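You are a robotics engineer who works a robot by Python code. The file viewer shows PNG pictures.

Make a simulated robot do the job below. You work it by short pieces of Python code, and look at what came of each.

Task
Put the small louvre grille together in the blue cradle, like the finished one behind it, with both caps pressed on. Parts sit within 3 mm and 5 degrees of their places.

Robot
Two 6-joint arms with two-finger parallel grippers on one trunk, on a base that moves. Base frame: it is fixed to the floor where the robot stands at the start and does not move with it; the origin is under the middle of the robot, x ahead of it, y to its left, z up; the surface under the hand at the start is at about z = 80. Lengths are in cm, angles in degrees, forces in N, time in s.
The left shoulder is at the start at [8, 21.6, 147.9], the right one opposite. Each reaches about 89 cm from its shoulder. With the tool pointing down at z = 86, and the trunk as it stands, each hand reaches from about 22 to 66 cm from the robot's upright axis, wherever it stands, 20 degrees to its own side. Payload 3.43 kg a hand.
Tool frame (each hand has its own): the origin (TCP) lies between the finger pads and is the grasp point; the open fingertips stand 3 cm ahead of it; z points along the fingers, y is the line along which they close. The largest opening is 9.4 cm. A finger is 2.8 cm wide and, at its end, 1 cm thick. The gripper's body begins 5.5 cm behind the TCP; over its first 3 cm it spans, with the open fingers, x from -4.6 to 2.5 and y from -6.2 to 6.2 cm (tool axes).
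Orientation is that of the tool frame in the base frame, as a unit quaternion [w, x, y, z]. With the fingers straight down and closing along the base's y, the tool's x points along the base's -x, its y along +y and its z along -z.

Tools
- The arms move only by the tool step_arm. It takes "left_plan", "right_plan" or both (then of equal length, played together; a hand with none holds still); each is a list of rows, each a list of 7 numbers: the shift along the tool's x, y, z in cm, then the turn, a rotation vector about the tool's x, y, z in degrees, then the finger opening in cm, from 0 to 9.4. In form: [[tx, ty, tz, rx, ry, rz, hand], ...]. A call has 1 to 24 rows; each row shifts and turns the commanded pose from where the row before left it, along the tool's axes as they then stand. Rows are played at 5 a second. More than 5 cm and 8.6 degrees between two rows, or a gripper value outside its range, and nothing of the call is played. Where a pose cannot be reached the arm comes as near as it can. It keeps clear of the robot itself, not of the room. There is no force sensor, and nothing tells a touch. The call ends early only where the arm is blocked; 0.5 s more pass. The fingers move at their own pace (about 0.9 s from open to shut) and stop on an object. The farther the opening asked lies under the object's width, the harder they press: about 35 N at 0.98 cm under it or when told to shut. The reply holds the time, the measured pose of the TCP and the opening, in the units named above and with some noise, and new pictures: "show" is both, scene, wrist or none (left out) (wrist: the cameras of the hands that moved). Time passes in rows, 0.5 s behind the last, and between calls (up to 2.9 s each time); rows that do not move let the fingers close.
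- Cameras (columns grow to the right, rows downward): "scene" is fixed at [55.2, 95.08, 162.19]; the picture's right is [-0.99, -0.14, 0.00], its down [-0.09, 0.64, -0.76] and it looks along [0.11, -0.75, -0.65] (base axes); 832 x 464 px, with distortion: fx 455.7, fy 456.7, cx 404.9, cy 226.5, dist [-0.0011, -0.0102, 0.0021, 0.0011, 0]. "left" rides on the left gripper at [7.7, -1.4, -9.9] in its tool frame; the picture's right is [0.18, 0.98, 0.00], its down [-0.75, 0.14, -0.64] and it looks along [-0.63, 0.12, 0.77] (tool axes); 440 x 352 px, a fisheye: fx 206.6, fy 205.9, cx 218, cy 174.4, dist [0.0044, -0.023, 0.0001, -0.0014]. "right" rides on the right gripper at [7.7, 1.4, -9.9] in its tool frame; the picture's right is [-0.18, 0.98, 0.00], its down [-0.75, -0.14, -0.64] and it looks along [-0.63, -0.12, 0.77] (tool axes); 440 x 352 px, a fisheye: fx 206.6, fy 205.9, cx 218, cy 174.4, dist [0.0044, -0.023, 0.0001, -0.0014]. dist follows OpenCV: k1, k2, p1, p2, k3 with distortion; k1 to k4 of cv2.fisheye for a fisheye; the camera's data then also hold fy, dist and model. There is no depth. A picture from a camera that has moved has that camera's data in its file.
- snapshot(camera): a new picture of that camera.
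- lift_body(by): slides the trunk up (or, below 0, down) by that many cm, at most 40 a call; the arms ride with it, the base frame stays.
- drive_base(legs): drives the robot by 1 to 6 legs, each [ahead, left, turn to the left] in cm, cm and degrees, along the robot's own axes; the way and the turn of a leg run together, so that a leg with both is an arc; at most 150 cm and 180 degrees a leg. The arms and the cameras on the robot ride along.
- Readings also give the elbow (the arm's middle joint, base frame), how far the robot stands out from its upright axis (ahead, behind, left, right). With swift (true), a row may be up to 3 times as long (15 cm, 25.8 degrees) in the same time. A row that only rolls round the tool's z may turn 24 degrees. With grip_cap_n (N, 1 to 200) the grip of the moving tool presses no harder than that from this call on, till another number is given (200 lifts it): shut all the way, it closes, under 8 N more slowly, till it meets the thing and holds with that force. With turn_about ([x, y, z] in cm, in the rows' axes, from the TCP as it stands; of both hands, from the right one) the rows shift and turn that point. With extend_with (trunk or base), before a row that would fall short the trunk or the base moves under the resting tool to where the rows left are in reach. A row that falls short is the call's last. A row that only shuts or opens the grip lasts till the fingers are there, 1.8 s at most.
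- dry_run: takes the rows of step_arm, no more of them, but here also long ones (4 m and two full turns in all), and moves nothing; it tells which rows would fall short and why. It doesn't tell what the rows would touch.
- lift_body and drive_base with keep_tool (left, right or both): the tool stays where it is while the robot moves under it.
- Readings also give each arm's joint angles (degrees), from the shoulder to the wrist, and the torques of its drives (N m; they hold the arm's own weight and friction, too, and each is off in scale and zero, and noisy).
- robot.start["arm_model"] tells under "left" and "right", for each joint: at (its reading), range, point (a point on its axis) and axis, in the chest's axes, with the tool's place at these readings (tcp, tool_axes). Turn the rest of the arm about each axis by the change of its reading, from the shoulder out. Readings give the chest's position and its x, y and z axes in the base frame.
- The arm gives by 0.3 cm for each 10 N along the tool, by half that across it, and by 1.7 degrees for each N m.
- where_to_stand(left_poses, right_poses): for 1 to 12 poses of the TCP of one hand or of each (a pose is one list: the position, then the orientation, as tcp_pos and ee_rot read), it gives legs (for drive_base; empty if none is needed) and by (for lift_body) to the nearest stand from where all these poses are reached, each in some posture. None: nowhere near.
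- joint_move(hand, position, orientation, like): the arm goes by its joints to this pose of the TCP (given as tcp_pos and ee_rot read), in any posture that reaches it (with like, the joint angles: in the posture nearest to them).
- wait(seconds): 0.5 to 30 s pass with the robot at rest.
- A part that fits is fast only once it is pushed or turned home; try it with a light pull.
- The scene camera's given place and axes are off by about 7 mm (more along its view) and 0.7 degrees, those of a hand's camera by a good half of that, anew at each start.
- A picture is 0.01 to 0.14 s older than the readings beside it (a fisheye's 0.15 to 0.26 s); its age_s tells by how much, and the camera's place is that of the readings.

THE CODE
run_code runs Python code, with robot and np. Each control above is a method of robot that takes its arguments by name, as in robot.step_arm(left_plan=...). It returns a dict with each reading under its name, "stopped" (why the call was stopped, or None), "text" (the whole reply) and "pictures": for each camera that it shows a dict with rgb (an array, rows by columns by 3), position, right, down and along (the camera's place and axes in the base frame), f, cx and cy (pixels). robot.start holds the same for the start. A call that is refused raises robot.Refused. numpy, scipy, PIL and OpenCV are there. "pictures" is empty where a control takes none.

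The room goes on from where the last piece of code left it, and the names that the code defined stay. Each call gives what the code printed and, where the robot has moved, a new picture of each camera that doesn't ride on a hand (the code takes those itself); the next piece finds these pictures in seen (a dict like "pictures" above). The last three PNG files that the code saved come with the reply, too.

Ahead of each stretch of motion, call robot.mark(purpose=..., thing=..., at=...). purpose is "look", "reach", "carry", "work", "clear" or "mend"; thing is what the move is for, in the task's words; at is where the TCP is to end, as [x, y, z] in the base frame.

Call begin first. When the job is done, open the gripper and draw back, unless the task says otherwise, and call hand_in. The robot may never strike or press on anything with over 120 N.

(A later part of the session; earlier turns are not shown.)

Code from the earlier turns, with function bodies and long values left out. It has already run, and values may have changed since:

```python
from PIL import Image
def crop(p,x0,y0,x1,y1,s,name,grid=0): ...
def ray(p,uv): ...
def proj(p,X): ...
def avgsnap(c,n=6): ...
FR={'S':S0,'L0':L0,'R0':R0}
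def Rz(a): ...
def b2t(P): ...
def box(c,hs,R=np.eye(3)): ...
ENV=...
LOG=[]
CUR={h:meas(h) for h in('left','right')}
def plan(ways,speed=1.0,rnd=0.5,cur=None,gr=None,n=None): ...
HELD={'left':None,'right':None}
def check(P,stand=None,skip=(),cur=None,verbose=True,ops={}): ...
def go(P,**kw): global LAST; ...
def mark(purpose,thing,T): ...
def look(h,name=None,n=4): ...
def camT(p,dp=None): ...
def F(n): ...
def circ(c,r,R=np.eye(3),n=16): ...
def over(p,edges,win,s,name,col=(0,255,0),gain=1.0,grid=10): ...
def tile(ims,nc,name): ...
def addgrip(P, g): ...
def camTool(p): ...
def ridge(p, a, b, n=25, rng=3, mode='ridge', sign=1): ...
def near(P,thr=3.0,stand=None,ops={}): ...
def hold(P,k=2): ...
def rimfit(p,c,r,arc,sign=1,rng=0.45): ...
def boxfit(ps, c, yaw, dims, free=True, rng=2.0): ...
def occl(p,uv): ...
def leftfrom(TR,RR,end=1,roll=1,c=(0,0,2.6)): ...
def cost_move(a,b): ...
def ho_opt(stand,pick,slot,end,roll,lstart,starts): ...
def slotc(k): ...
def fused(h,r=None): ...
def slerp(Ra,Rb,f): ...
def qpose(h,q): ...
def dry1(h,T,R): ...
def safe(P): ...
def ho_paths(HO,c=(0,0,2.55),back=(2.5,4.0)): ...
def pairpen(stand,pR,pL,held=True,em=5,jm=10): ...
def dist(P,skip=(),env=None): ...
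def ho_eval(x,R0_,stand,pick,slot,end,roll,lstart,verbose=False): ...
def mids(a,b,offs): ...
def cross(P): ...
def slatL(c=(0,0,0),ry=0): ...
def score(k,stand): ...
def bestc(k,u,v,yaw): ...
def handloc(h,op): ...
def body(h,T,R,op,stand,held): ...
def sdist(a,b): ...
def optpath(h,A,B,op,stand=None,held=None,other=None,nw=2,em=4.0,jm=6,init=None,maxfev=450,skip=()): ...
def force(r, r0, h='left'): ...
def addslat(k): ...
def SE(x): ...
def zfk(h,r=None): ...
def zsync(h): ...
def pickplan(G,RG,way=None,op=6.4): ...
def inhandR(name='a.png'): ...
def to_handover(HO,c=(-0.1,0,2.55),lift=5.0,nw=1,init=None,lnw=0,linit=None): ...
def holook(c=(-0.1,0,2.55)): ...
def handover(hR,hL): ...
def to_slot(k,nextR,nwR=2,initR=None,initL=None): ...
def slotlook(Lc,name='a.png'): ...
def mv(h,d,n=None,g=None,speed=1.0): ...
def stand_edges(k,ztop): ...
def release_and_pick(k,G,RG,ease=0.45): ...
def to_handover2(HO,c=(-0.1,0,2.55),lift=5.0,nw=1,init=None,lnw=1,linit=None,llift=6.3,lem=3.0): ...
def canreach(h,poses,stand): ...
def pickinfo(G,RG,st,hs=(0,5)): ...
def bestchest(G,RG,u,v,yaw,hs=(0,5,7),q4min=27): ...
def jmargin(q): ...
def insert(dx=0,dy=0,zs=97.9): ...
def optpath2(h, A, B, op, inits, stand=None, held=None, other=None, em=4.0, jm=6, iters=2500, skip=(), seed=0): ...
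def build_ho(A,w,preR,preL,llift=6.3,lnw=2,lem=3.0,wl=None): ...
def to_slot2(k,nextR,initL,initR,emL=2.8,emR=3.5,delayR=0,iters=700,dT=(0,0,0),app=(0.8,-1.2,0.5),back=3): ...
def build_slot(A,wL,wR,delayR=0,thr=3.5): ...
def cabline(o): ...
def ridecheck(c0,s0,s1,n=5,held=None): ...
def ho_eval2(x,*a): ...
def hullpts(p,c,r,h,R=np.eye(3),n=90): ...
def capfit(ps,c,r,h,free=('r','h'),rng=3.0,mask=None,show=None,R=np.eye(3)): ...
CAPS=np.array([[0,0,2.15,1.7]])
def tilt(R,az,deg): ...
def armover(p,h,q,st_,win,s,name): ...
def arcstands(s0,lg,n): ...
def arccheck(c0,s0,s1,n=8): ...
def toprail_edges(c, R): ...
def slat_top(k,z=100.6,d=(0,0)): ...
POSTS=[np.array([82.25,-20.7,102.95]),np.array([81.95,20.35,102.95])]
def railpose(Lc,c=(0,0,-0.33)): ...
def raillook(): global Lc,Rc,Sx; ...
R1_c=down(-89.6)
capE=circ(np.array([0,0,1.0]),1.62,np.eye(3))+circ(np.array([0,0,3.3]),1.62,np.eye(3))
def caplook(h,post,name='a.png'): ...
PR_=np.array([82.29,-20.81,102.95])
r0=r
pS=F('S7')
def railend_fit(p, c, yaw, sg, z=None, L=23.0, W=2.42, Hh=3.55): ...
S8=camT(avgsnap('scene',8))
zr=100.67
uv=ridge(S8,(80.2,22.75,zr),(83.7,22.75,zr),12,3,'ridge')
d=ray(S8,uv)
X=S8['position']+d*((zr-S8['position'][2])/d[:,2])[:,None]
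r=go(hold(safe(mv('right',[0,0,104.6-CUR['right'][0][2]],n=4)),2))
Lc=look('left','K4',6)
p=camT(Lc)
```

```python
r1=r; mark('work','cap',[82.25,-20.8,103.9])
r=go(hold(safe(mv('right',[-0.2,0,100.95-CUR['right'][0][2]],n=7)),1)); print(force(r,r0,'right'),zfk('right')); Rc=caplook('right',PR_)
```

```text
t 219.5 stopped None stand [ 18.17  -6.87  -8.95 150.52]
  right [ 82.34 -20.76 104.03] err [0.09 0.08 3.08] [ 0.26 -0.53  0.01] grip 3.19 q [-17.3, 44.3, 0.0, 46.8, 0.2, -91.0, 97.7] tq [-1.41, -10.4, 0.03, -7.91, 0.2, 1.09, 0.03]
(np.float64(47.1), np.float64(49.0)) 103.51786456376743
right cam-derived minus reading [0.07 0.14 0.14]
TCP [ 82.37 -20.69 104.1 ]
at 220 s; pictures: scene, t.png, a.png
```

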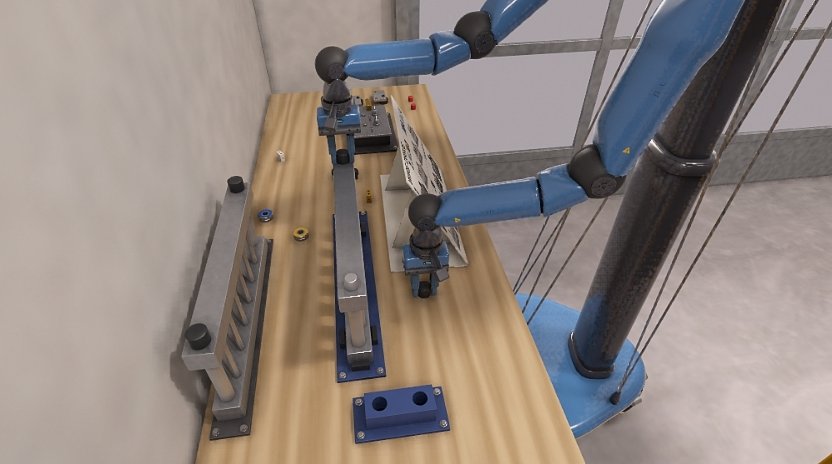

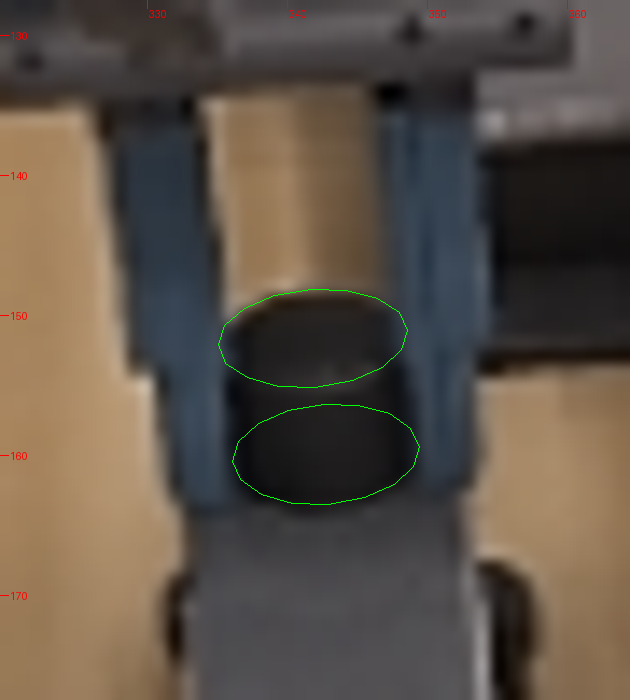

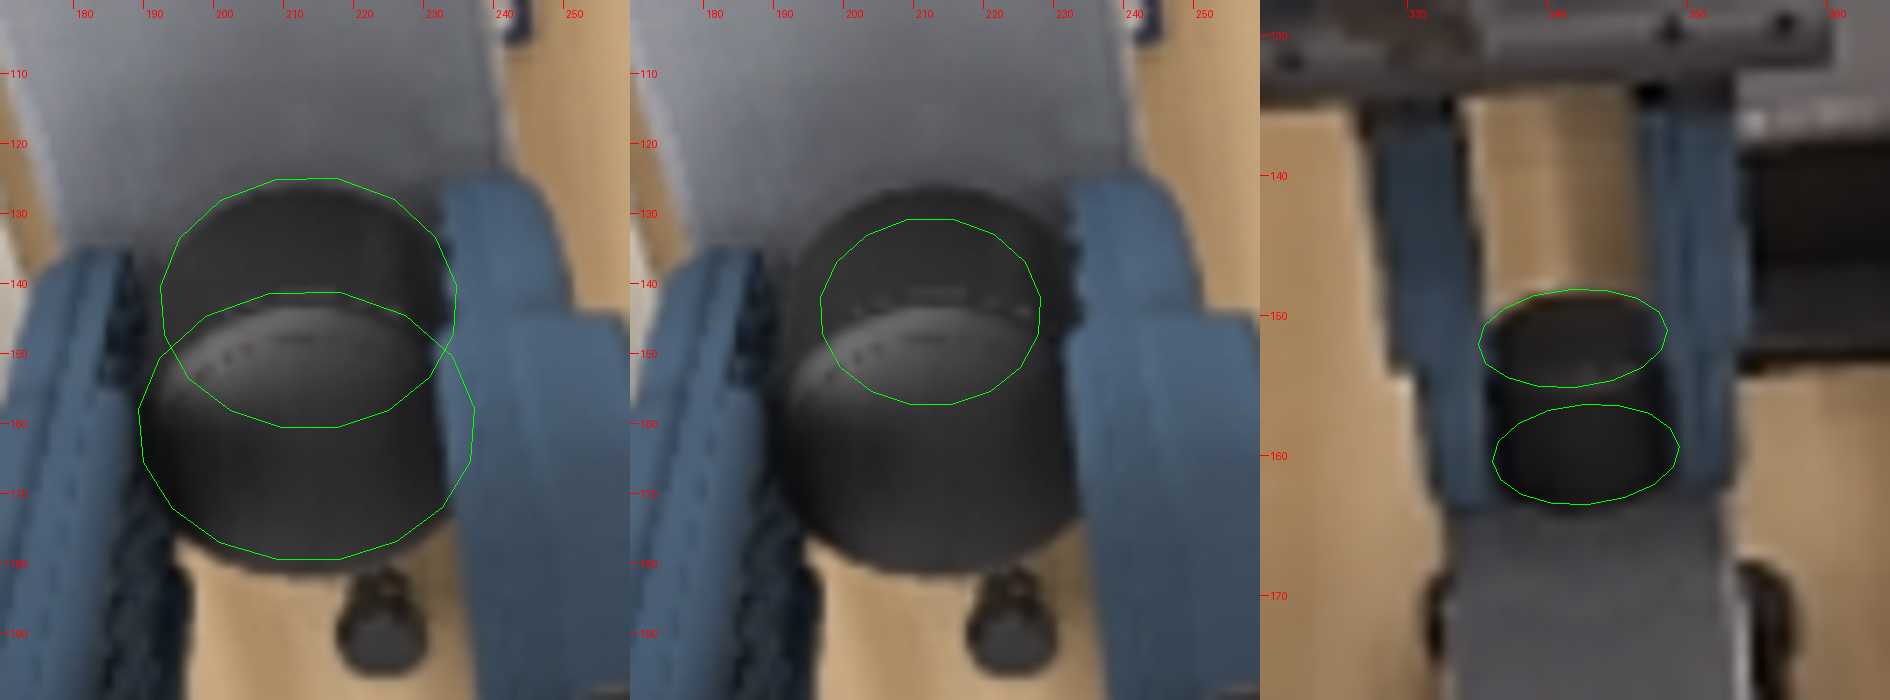

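```python
TR,RR=CUR['right']; T1=np.array([TR[0]+0.2,TR[1],103.8])
P0=plan({'right':[(T1,RR)]},n=3); P0=addgrip(P0,{'right':5.0}); safe(P0)
PL_=np.array([81.94,20.28,102.95]); TC1=np.r_[PL_[:2],107.05]
ENV['cap2']=box(np.array([82.27,-20.82,102.05]),[1.6,1.6,1.2],np.eye(3))
A=(CUR['left'][0]+[0,0.3,3],R1_c)
wl=optpath2('left',A,(TC1+[-1.5,-0.8,0.9],R1_c),3.2,[[[-2,2,2],[-3,1,4]],[[-1,2,4],[-3,2,6]]],held=CAPS,em=3.0,jm=4,iters=600)
L_=plan({'left':[A]+wl+[(TC1,R1_c)]},rnd=0.4)['left']
R_=plan({'right':[(T1+[0,0,4.5],RR),(T1+[-2,-5,8.5],RR)]},rnd=0.4,cur={'right':(T1,RR)},gr={'right':5.0},n=7)['right']
P={'left':L_,'right':R_+[R_[-1]]*(len(L_)-len(R_))}
HELD['right']=None; c_=check(P); near(P,3); print([p[0].round(0).tolist() for p in P['left']])
safe({'right':P0['right']+P['right'],'left':[CUR['left']+(0,)]*4+P['left']})
```

```text
left path cost 8.4 (straight 6.2) it 508 [[70.0, 9.0, 97.0], [73.0, 12.0, 108.0]]
left joint (4.2, 'j6', 8) arm (3.31, 'sheet', 0) hand (1.05, 'postL', 10) held (0.2, 'postL', 10) dq 12 q [  17.   31.    0.   77.   -0. -108.  -97.]
right joint (5.6, 'j6', 6) arm (13.76, 'sheet', 0) hand (0.69, 'toprail', 0) held (99,) dq 5 q [ -12.   41.    0.   68.    0. -109.   93.]
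rows 11 between arms 20.2
left near {('hand', 'table'): (1.26, 0), ('held', 'table'): (0.41, 0), ('hand', 'postL'): (1.05, 10), ('held', 'postL'): (0.2, 10), ('held', 'toprail'): (2.52, 10)}
right near {('hand', 'postR'): (1.09, 0), ('hand', 'toprail'): (0.69, 0), ('hand', 'cap2'): (0.71, 0)}
[[67.0, 6.0, 84.0], [67.0, 6.0, 87.0], [68.0, 7.0, 91.0], [69.0, 8.0, 95.0], [70.0, 9.0, 99.0], [72.0, 11.0, 104.0], [73.0, 12.0, 107.0], [76.0, 15.0, 108.0], [79.0, 18.0, 108.0], [81.0, 20.0, 107.0], [82.0, 20.0, 107.0]]
at 220 s; pictures: scene
```

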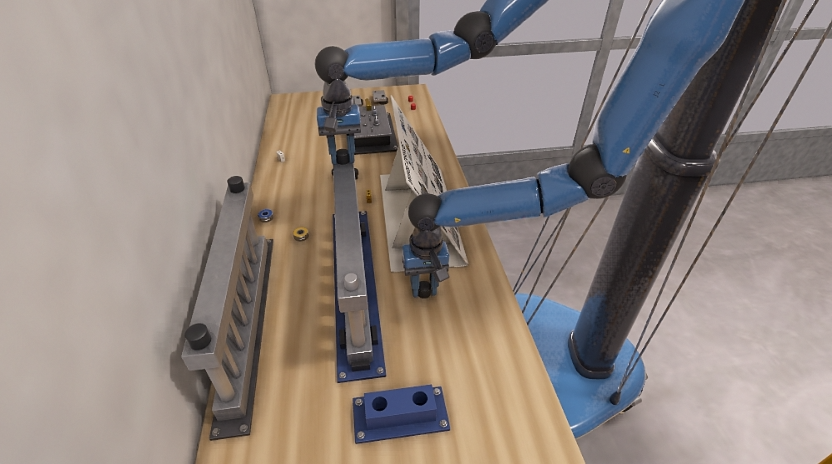

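```python
mark('clear','cap',P['right'][-1][0]); r=go(P0); assert r['right_grip_width']>4.6
FR['K5']=look('right',None,4)
mark('carry','cap',TC1); r=go(hold(P,2)); r0=r
Lc=look('left','K6',6); print(b2t(Lc['T']))
a=over(camT(Lc),circ(PL_,1.0,np.eye(3))+circ(PL_-[0,0,2.28],1.22,np.eye(3)),(170,90,260,190),7,'t.png'); b=over(camTool(Lc),capE,(170,90,260,190),7,'t.png')
Sx=camT(avgsnap('scene',8)); uv=proj(Sx,PL_).round().astype(int)
c=over(Sx,circ(PL_,1.0,np.eye(3))+circ(PL_+[0,0,0.85],1.62,np.eye(3)),(uv[0]-22,uv[1]-25,uv[0]+23,uv[1]+25),14,'t.png'); tile([a,b,c],3,'a.png')
print('cap 2:'); capfit([Sx],np.array([82.27,-20.83,100.87]),1.62,2.33,free=())
```

```text
t 220.8 stopped None stand [ 18.99  -7.01  -8.94 150.54]
  right [ 82.07 -20.84 104.09] err [-0.39 -0.    0.29] [ 0.05 -0.25  0.08] grip 4.98 q [-17.4, 42.4, 0.0, 51.3, 0.1, -93.5, 97.8] tq [-0.53, 17.29, 0.04, 5.8, 0.05, 0.01, -0.07]
right cam-derived minus reading [0.14 0.1  0.23]
t 223.7 stopped None stand [ 19.05  -7.    -8.94 150.54]
  left [ 81.85  20.38 107.07] err [-0.09  0.1   0.02] [-0.09 -0.07  0.11] grip 3.17 q [17.0, 28.9, 0.0, 80.5, 0.0, -109.1, -97.6] tq [0.39, 16.4, -0.96, 6.69, 0.01, 0.03, 0.14]
  right [ 80.1  -25.95 112.5 ] err [-0.35 -0.12  0.2 ] [ 0.05 -0.25  0.08] grip 4.98 q [-12.6, 39.0, 0.0, 72.5, 0.1, -111.3, 93.1] tq [-0.2, 18.13, -0.05, 6.84, 0.14, 0.07, -0.04]
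left cam-derived minus reading [ 0.12 -0.05  0.02]
[ 81.91  20.35 107.08]
cap 2:
cap [ 83.21 -19.42 100.87   1.62   2.33] med res 0.41 [10]
at 224 s; pictures: scene, t.png, a.png
```

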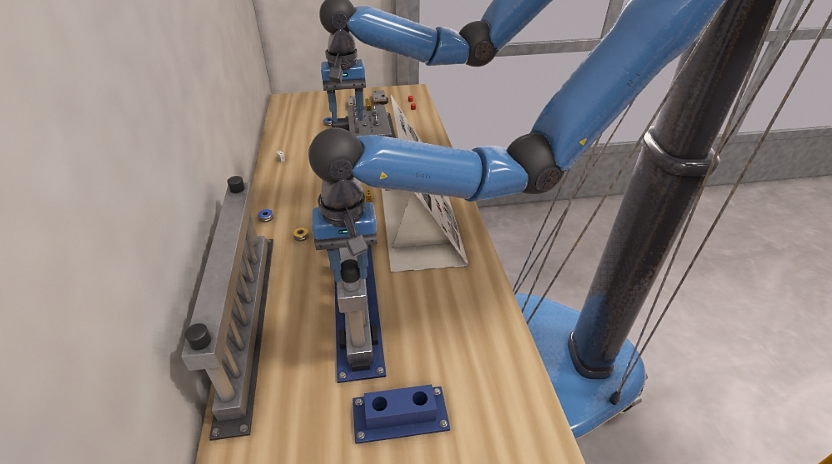

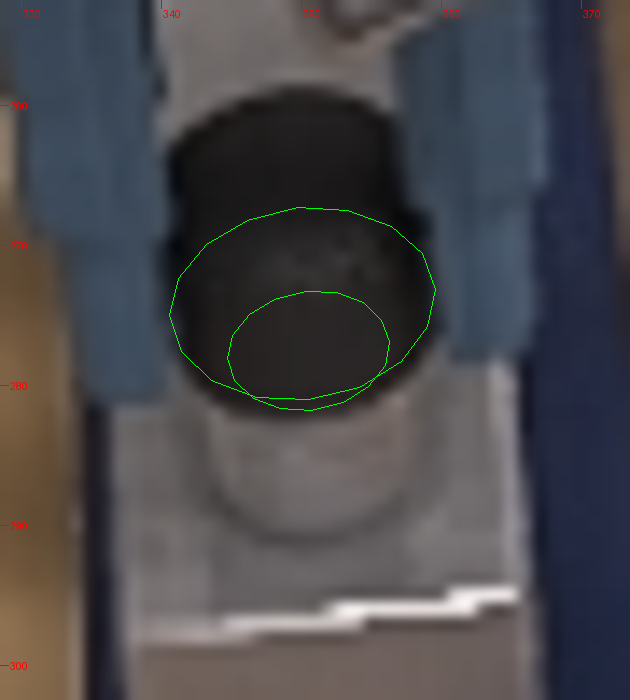

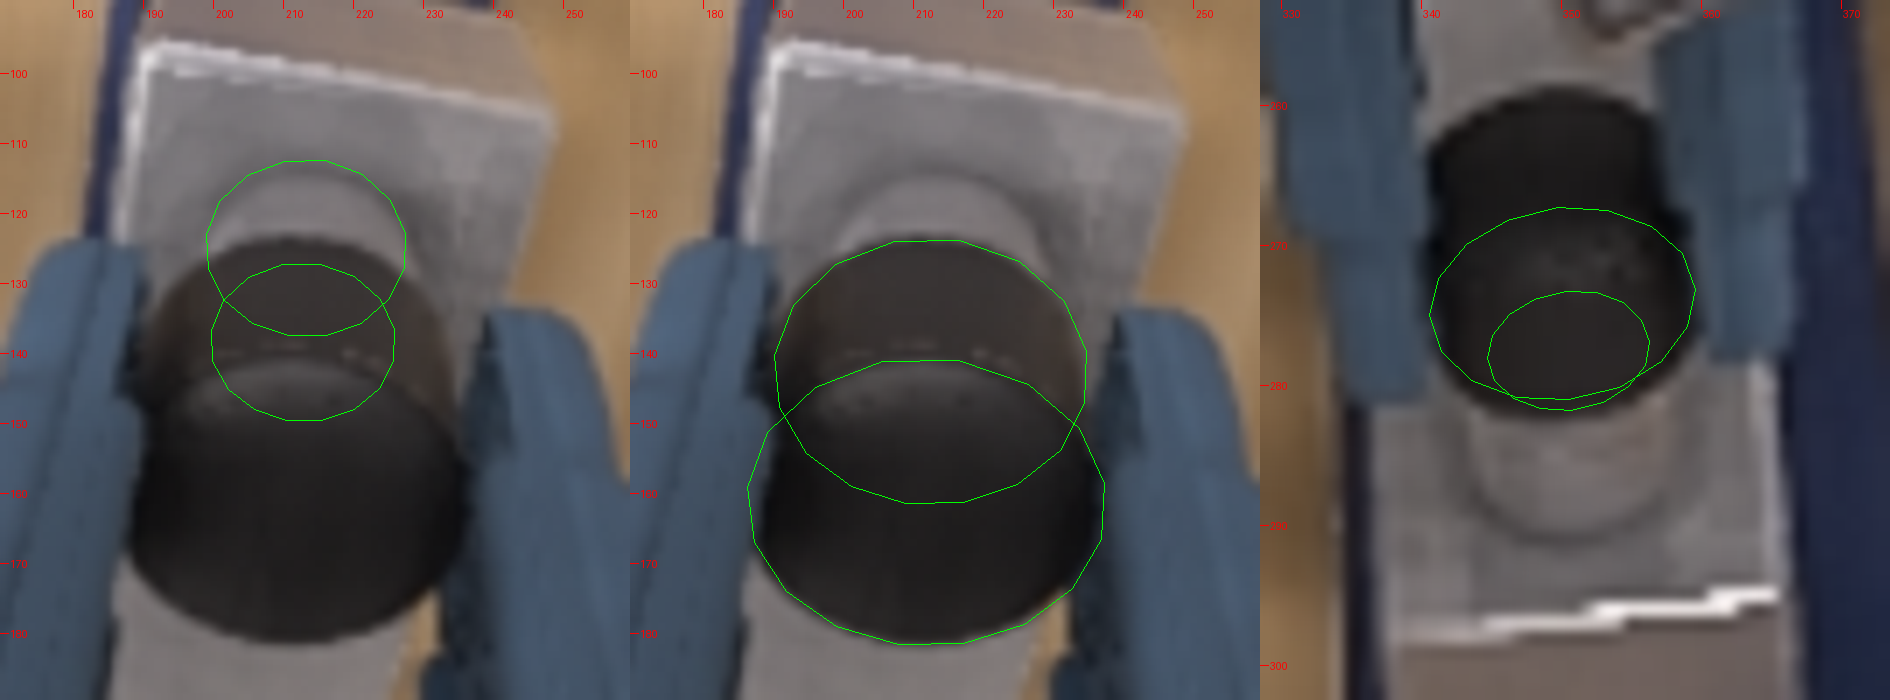

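```python
p=camT(Lc)
def edges_at(p,zr,v0,v1,mode='edge'):
    o=[]
    for sg in(-1,1):
        uc=lambda v:82.1-0.007*(v+0.2)
        uv=ridge(p,(uc(v0)+2.43*sg,v0,zr),(uc(v1)+2.43*sg,v1,zr),10,3,mode,0); d=ray(p,uv); X=p['position']+d*((zr-p['position'][2])/d[:,2])[:,None]; o.append(np.median(X[:,0]))
    return np.round(o,2),round(o[1]-o[0],3)
print(edges_at(p,100.67,20.6,22.2))
uv=ridge(p,(80.2,22.7,100.67),(83.7,22.7,100.67),12,3,'ridge'); d=ray(p,uv); X=p['position']+d*((100.67-p['position'][2])/d[:,2])[:,None]; print('end ridge v',np.median(X[:,1]).round(2))
print('foot',rimfit(p,np.r_[PL_[:2],100.67],1.22,(30,150),-1,0.35))
# width of the rail by the same edge finder when it was in the hand
pt=camTool(FR['T2']); o=[]
for sg in(-1,1):
    uv=ridge(pt,(2,2.43*sg,-0.33),(7,2.43*sg,-0.33),10,4,'edge',0); d=ray(pt,uv); X=pt['position']+d*((-0.33-pt['position'][2])/d[:,2])[:,None]; o.append(np.median(X[:,1]))
print(o,o[1]-o[0], 'fk z',zfk('left'))
print('cap in hand',capfit([camTool(Lc)],np.array([0,0,1.0]),1.62,2.33,free=('z',),mask=lambda p,x:np.abs(x[:,0]-212)<17))
print('cap in scene',capfit([Sx],np.array([81.93,20.35,103.75]),1.62,2.33,free=(),mask=lambda p,x:np.abs(x[:,0]-349.5)<6.5))
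over(p,toprail_edges(np.array([82.1,-0.25,100.67]),Rz(0.4)),(170,85,260,135),16,'a.png')
```

```text
(array([79.55, 84.5 ]), np.float64(4.949))
end ridge v 22.59
foot (array([ 82.02,  20.05, 100.67]), 0.015)
[np.float64(-2.5444471204506076), np.float64(2.473108814289673)] 5.0175559347402805 fk z 107.08482629460785
cap [-0.02 -0.04  1.03  1.62  2.33] med res 0.09 [24]
cap in hand [-0.02 -0.04  1.03  1.62  2.33]
cap [ 81.92  20.55 103.75   1.62   2.33] med res 0.11 [22]
cap in scene [ 81.92  20.55 103.75   1.62   2.33]
at 224 s; pictures: a.png
```

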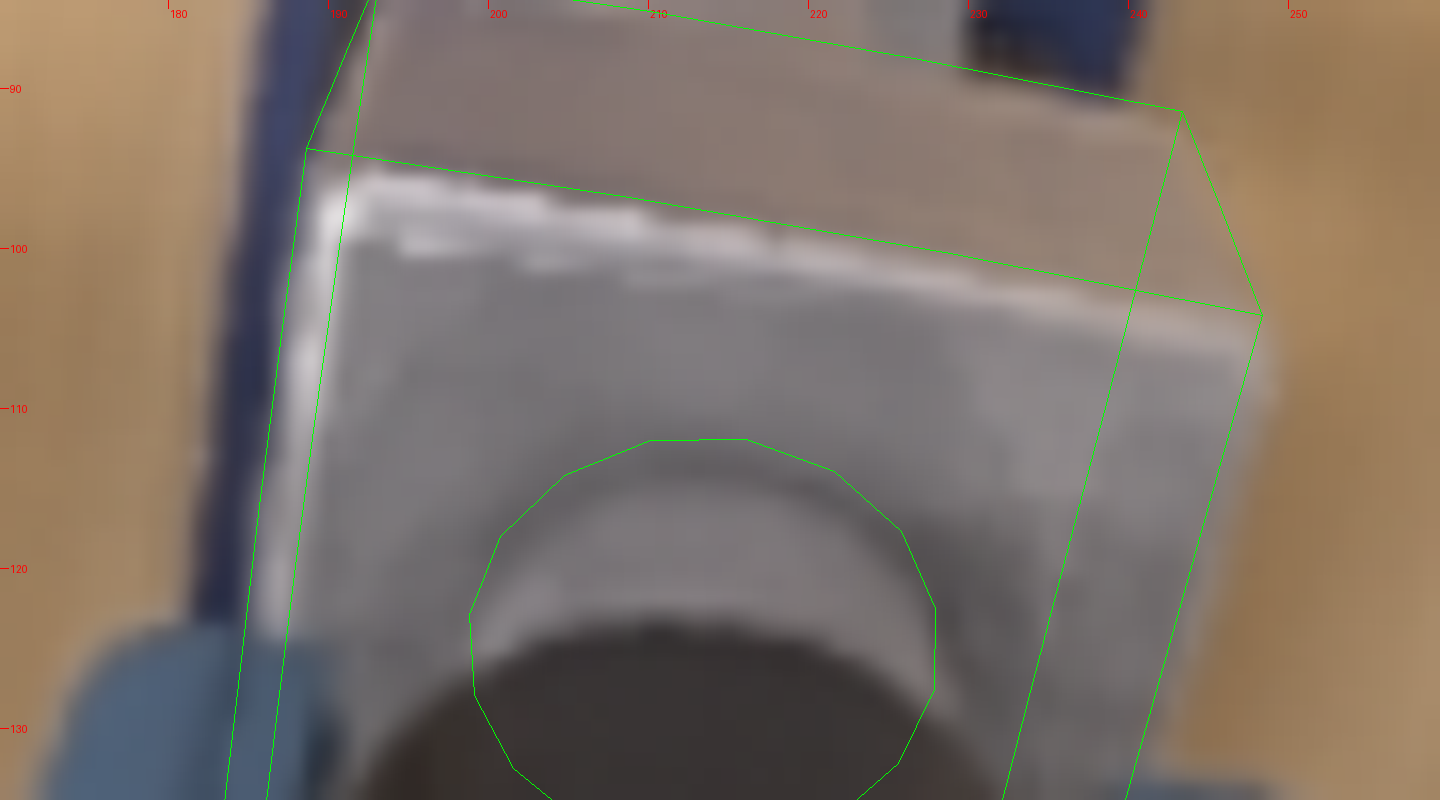

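```python
T,R=CUR['left']; T1=T+[0.09,-0.2,0]
P=plan({'left':[(T1+[0,0,-0.35],R),(T1+[0,0,-1.6],R)]},n=5,rnd=0.1); safe(P); r=go(P); f=force(r,r0); print(f)
if max(f)<4:
    r=go(hold(safe(mv('left',[0,0,-0.95],n=3)),1)); print(force(r,r0),zfk('left'))
Lc=caplook('left',PL_)
```

```text
t 224.8 stopped None stand [ 19.03  -6.99  -8.93 150.54]
  left [ 82.    20.28 105.67] err [-0.03  0.2   0.22] [-0.09 -0.07  0.11] grip 3.17 q [16.8, 28.7, 0.0, 78.1, 0.0, -106.6, -97.3] tq [-0.12, 16.68, -0.94, 6.11, 0.15, 0.26, 0.04]
(np.float64(2.0), np.float64(-0.4))
t 225.8 stopped None stand [ 19.04  -7.    -8.94 150.54]
  left [ 81.98  20.16 104.6 ] err [-0.05  0.08  0.1 ] [-0.09 -0.07  0.11] grip 3.17 q [16.8, 28.3, 0.0, 76.8, 0.0, -104.9, -97.4] tq [0.22, 17.08, -1.04, 6.85, 0.15, 0.17, 0.15]
(np.float64(-0.2), np.float64(-1.2)) 104.51097673077213
left cam-derived minus reading [0.08 0.07 0.17]
TCP [ 82.02  20.2  104.68]
at 226 s; pictures: scene, t.png, a.png
```

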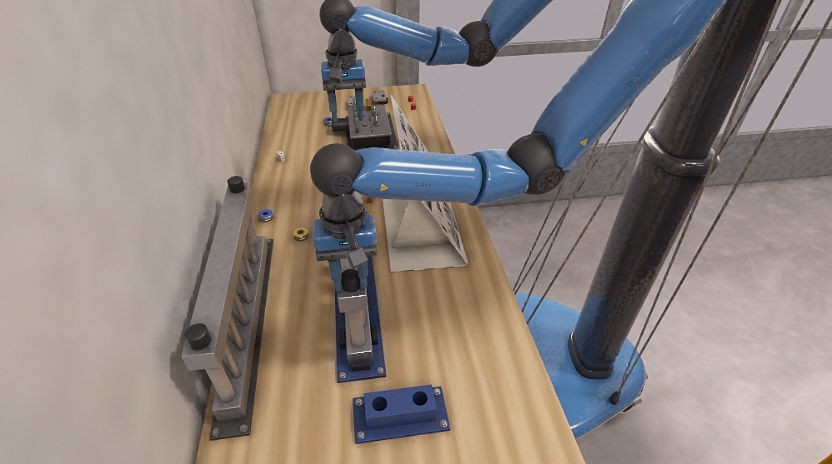

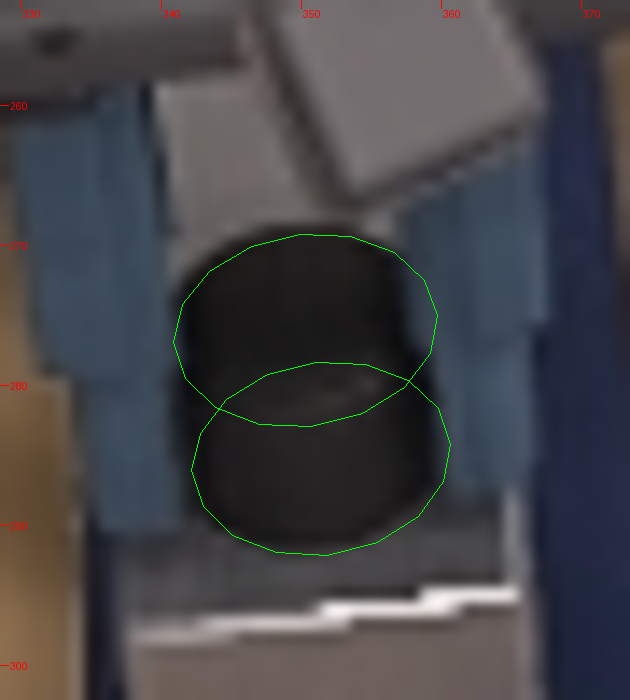

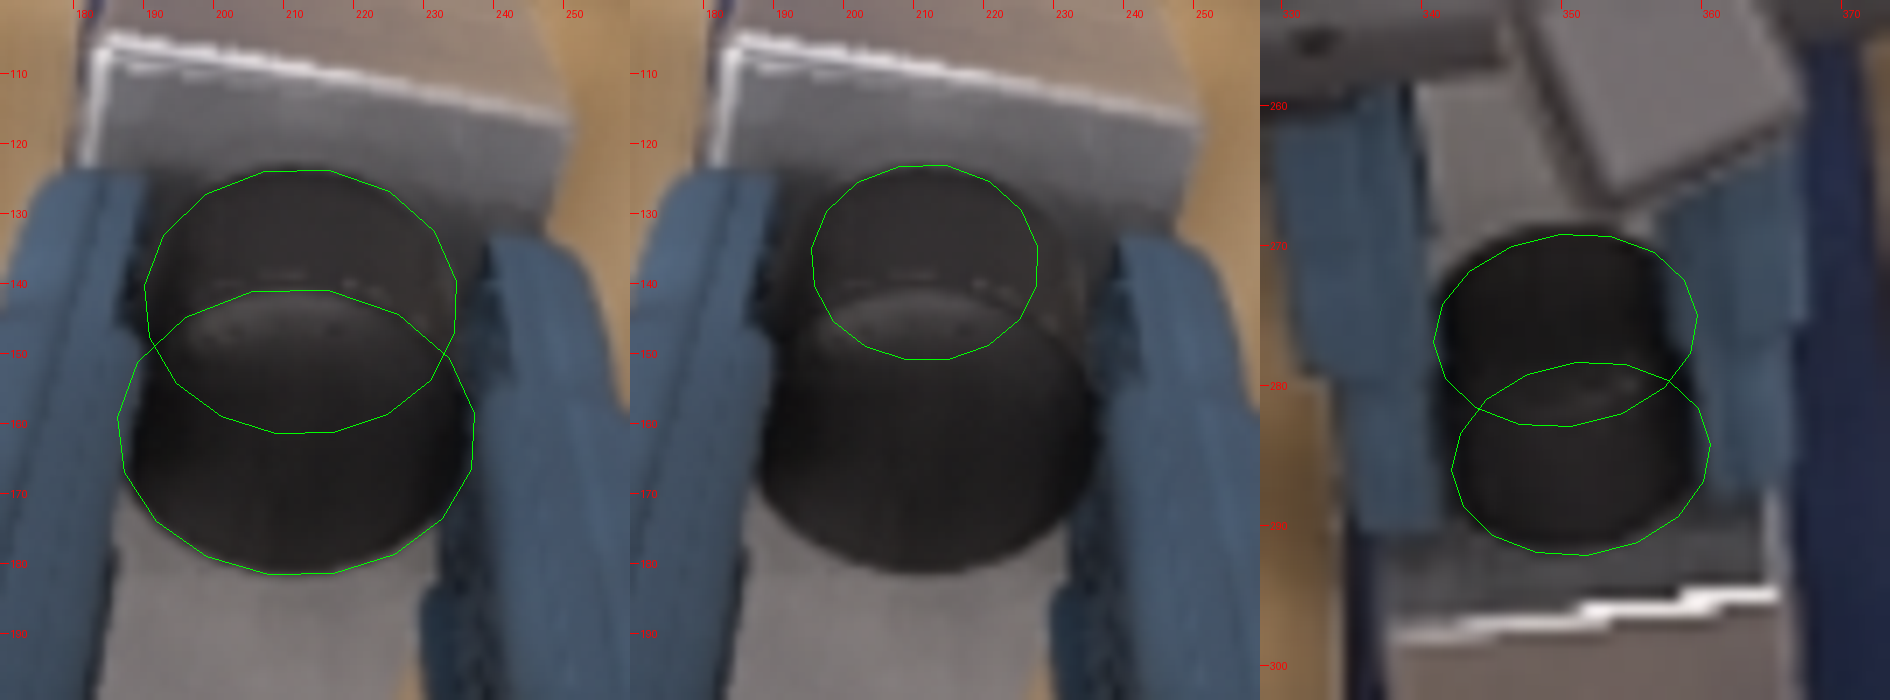

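```python
r0=r; zfree=CUR['left'][0][2]; mark('work','cap',[81.95,20.25,103.9])
r=go(hold(safe(mv('left',[-0.1,0,-3.0],n=7)),1)); print(force(r,r0),zfk('left')); Lc=caplook('left',PL_)
SA=avgsnap('scene',24); pa=camT(SA)
print(capfit([pa],np.array([81.95,20.26,100.87]),1.62,2.33,free=(),mask=lambda p,x:np.abs(x[:,0]-351)<6.5))
def stretch(p,win,s):
    a=p['rgb'][win[1]:win[3],win[0]:win[2]].astype(float).mean(2); from scipy.ndimage import gaussian_filter
    h=a-gaussian_filter(a,(5,0)); return Image.fromarray(np.clip(128+h*25,0,255).astype(np.uint8)).resize(((win[2]-win[0])*s,(win[3]-win[1])*s),Image.BICUBIC).convert('RGB')
W_=(335,300,380,360); tile([crop(pa,*W_,14,'t.png',10),stretch(pa,W_,14)],2,'b.png')
```

```text
t 227.5 stopped None stand [ 18.31  -7.32  -8.93 150.61]
  left [ 82.05  20.2  104.1 ] err [0.12 0.12 2.6 ] [ 0.16 -0.6   0.11] grip 3.17 q [16.9, 29.0, 0.0, 74.0, 0.0, -102.8, -97.5] tq [-1.26, -4.35, -1.49, -5.66, 0.51, 1.05, 0.12]
(np.float64(39.5), np.float64(41.1)) 103.60105158878571
left cam-derived minus reading [-0.   -0.1   0.08]
TCP [ 82.04  20.15 104.14]
cap [ 82.04  20.14 100.87   1.62   2.33] med res 0.24 [23]
[ 82.04  20.14 100.87   1.62   2.33]
at 228 s; pictures: scene, a.png, t.png, b.png
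```

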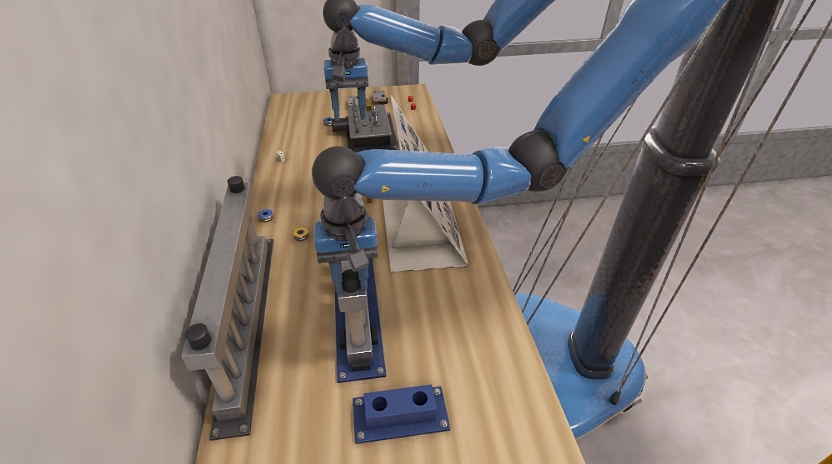

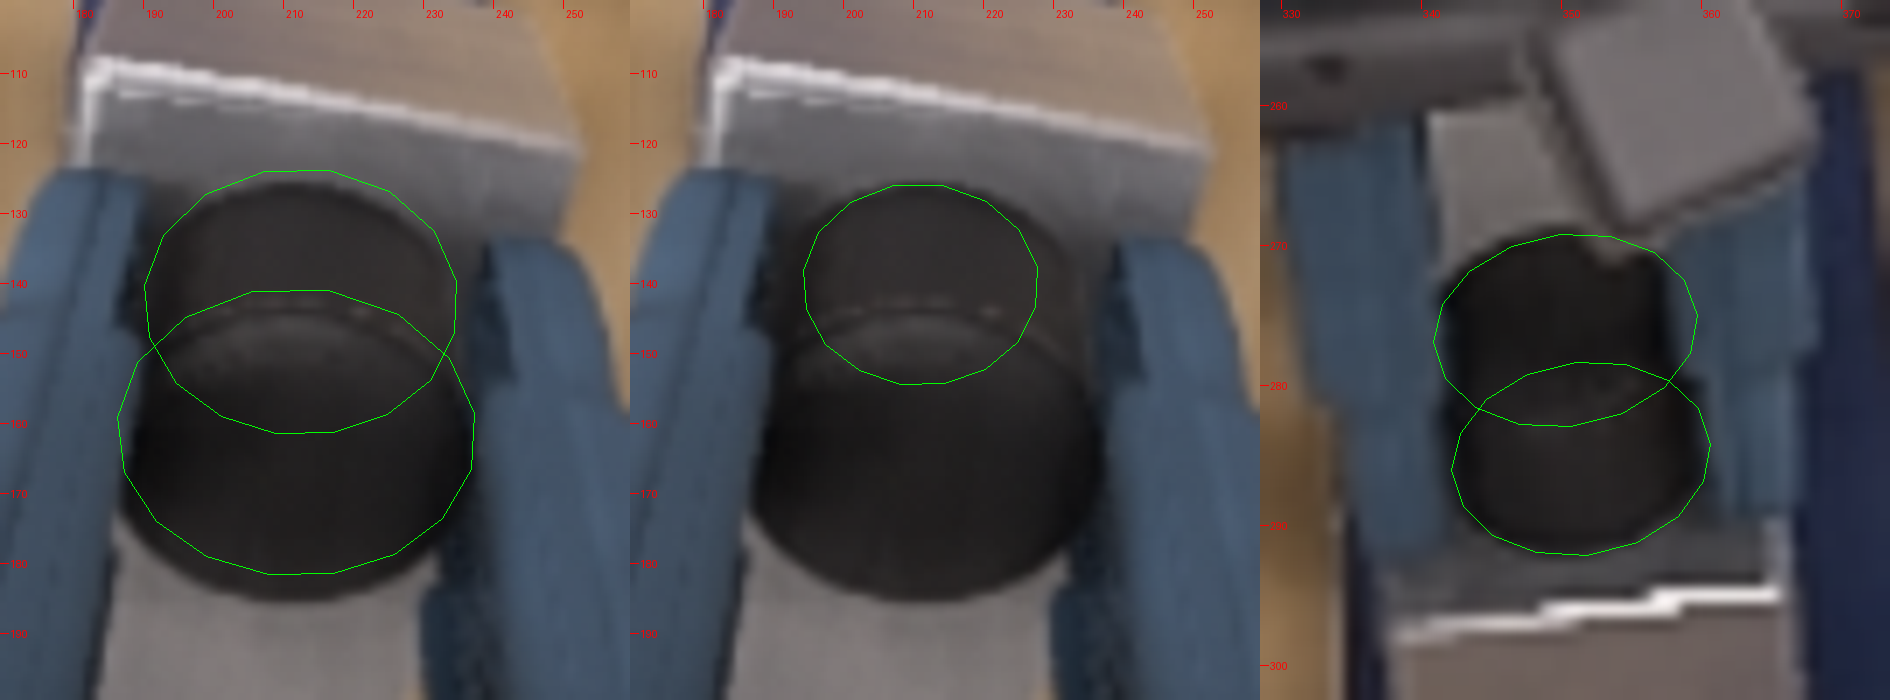

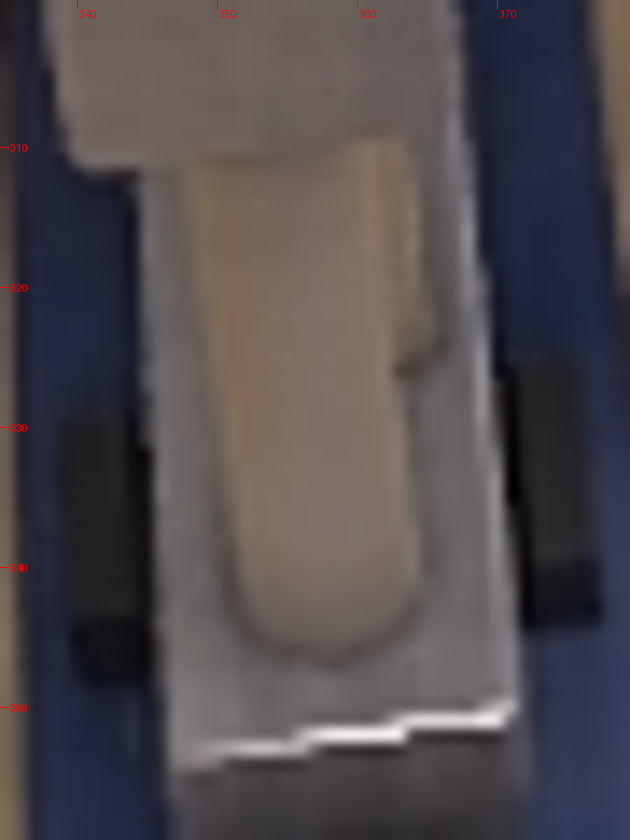

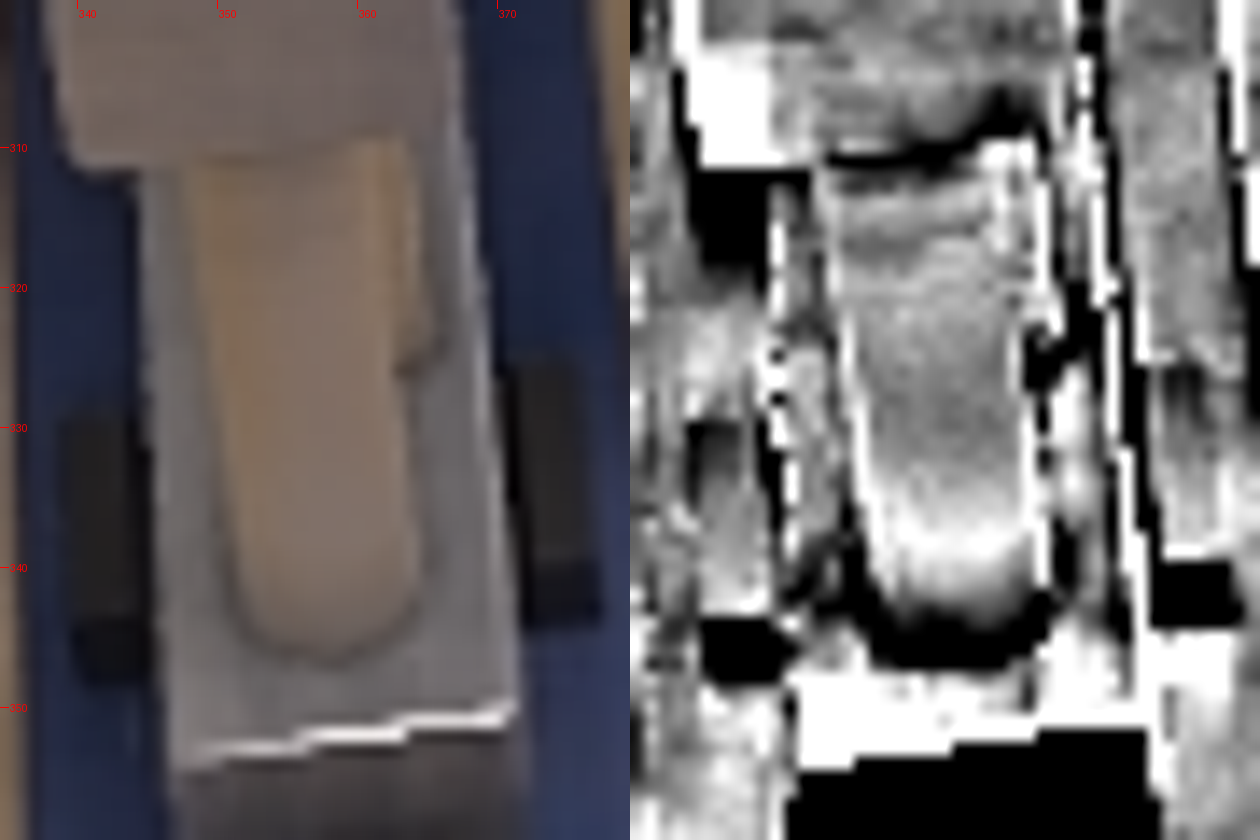

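```python
FR['Spress']=SA
r=go(hold(safe(mv('left',[0.1,0,104.55-CUR['left'][0][2]],n=5)),2)); print(force(r,r0),zfk('left')); Lc=caplook('left',PL_)
```

```text
t 229.3 stopped None stand [ 19.08  -7.17  -8.94 150.55]
  left [ 82.09  20.14 104.69] err [0.06 0.06 0.14] [-0.02 -0.16  0.11] grip 3.17 q [16.8, 28.4, 0.0, 76.8, 0.0, -105.0, -97.3] tq [0.51, 18.2, -1.04, 6.54, 0.25, 0.22, 0.07]
(np.float64(1.0), np.float64(-2.1)) 104.60190181783547
left cam-derived minus reading [ 0.09  0.04 -0.11]
TCP [ 82.14  20.16 104.63]
at 229 s; pictures: scene, t.png, a.png
```

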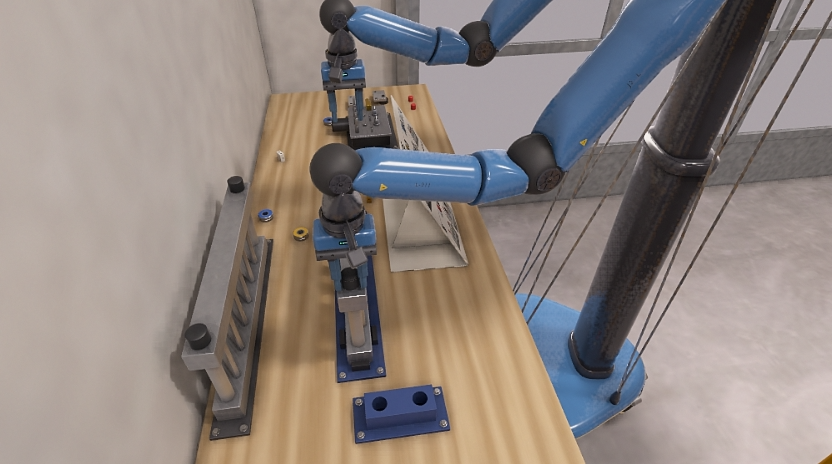

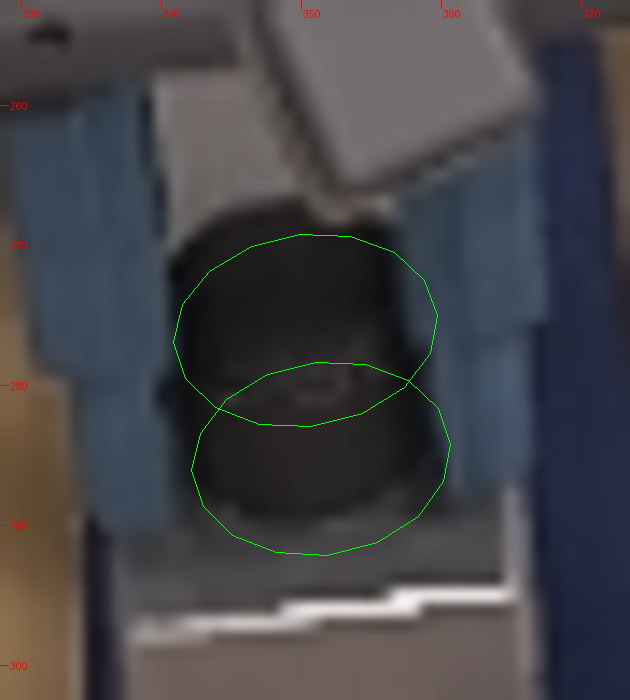

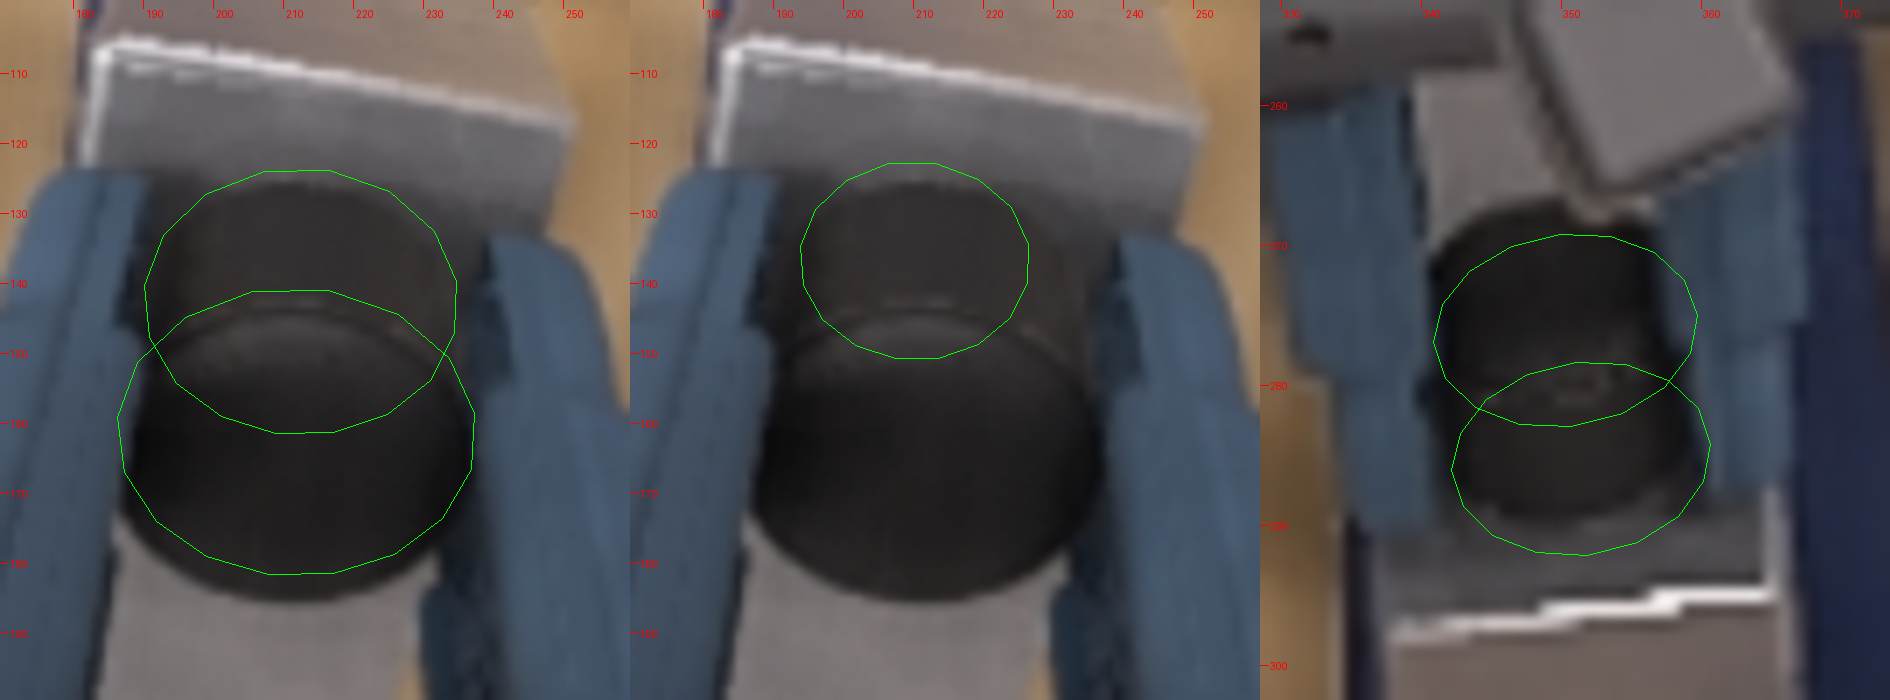

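```python
mark('look','cap',CUR['left'][0]+[0,0,2.55])
r=go(hold(safe(mv('left',[-0.05,0,2.55],n=4)),2)); print(force(r,r0),zfk('left'))
Lc=look('left','K7',6); SB=avgsnap('scene',12); pb=camT(SB)
a=over(camT(Lc),circ(PL_,1.0,np.eye(3)),(180,95,250,145),10,'t.png'); b=crop(FR['K6'],180,95,250,145,10,'t.png'); tile([a,b],2,'a.png')
a=crop(pb,330,255,375,300,14,'t.png',10); b=crop(FR['S7'],330,255,375,300,14,'t.png',10); c=crop(pb,335,315,380,360,14,'t.png',10); tile([a,b,c],3,'b.png')
```

```text
t 230.5 stopped None stand [ 19.09  -7.18  -8.94 150.55]
  left [ 81.84  20.13 107.35] err [-0.14  0.05  0.25] [-0.02 -0.16  0.11] grip 3.17 q [16.8, 29.1, 0.0, 80.4, 0.0, -109.3, -97.3] tq [0.2, 17.87, -1.02, 6.79, 0.18, 0.12, 0.1]
(np.float64(-0.1), np.float64(-1.5)) 107.2117518766242
left cam-derived minus reading [ 0.13 -0.02 -0.1 ]
at 231 s; pictures: scene, a.png, t.png, b.png
```

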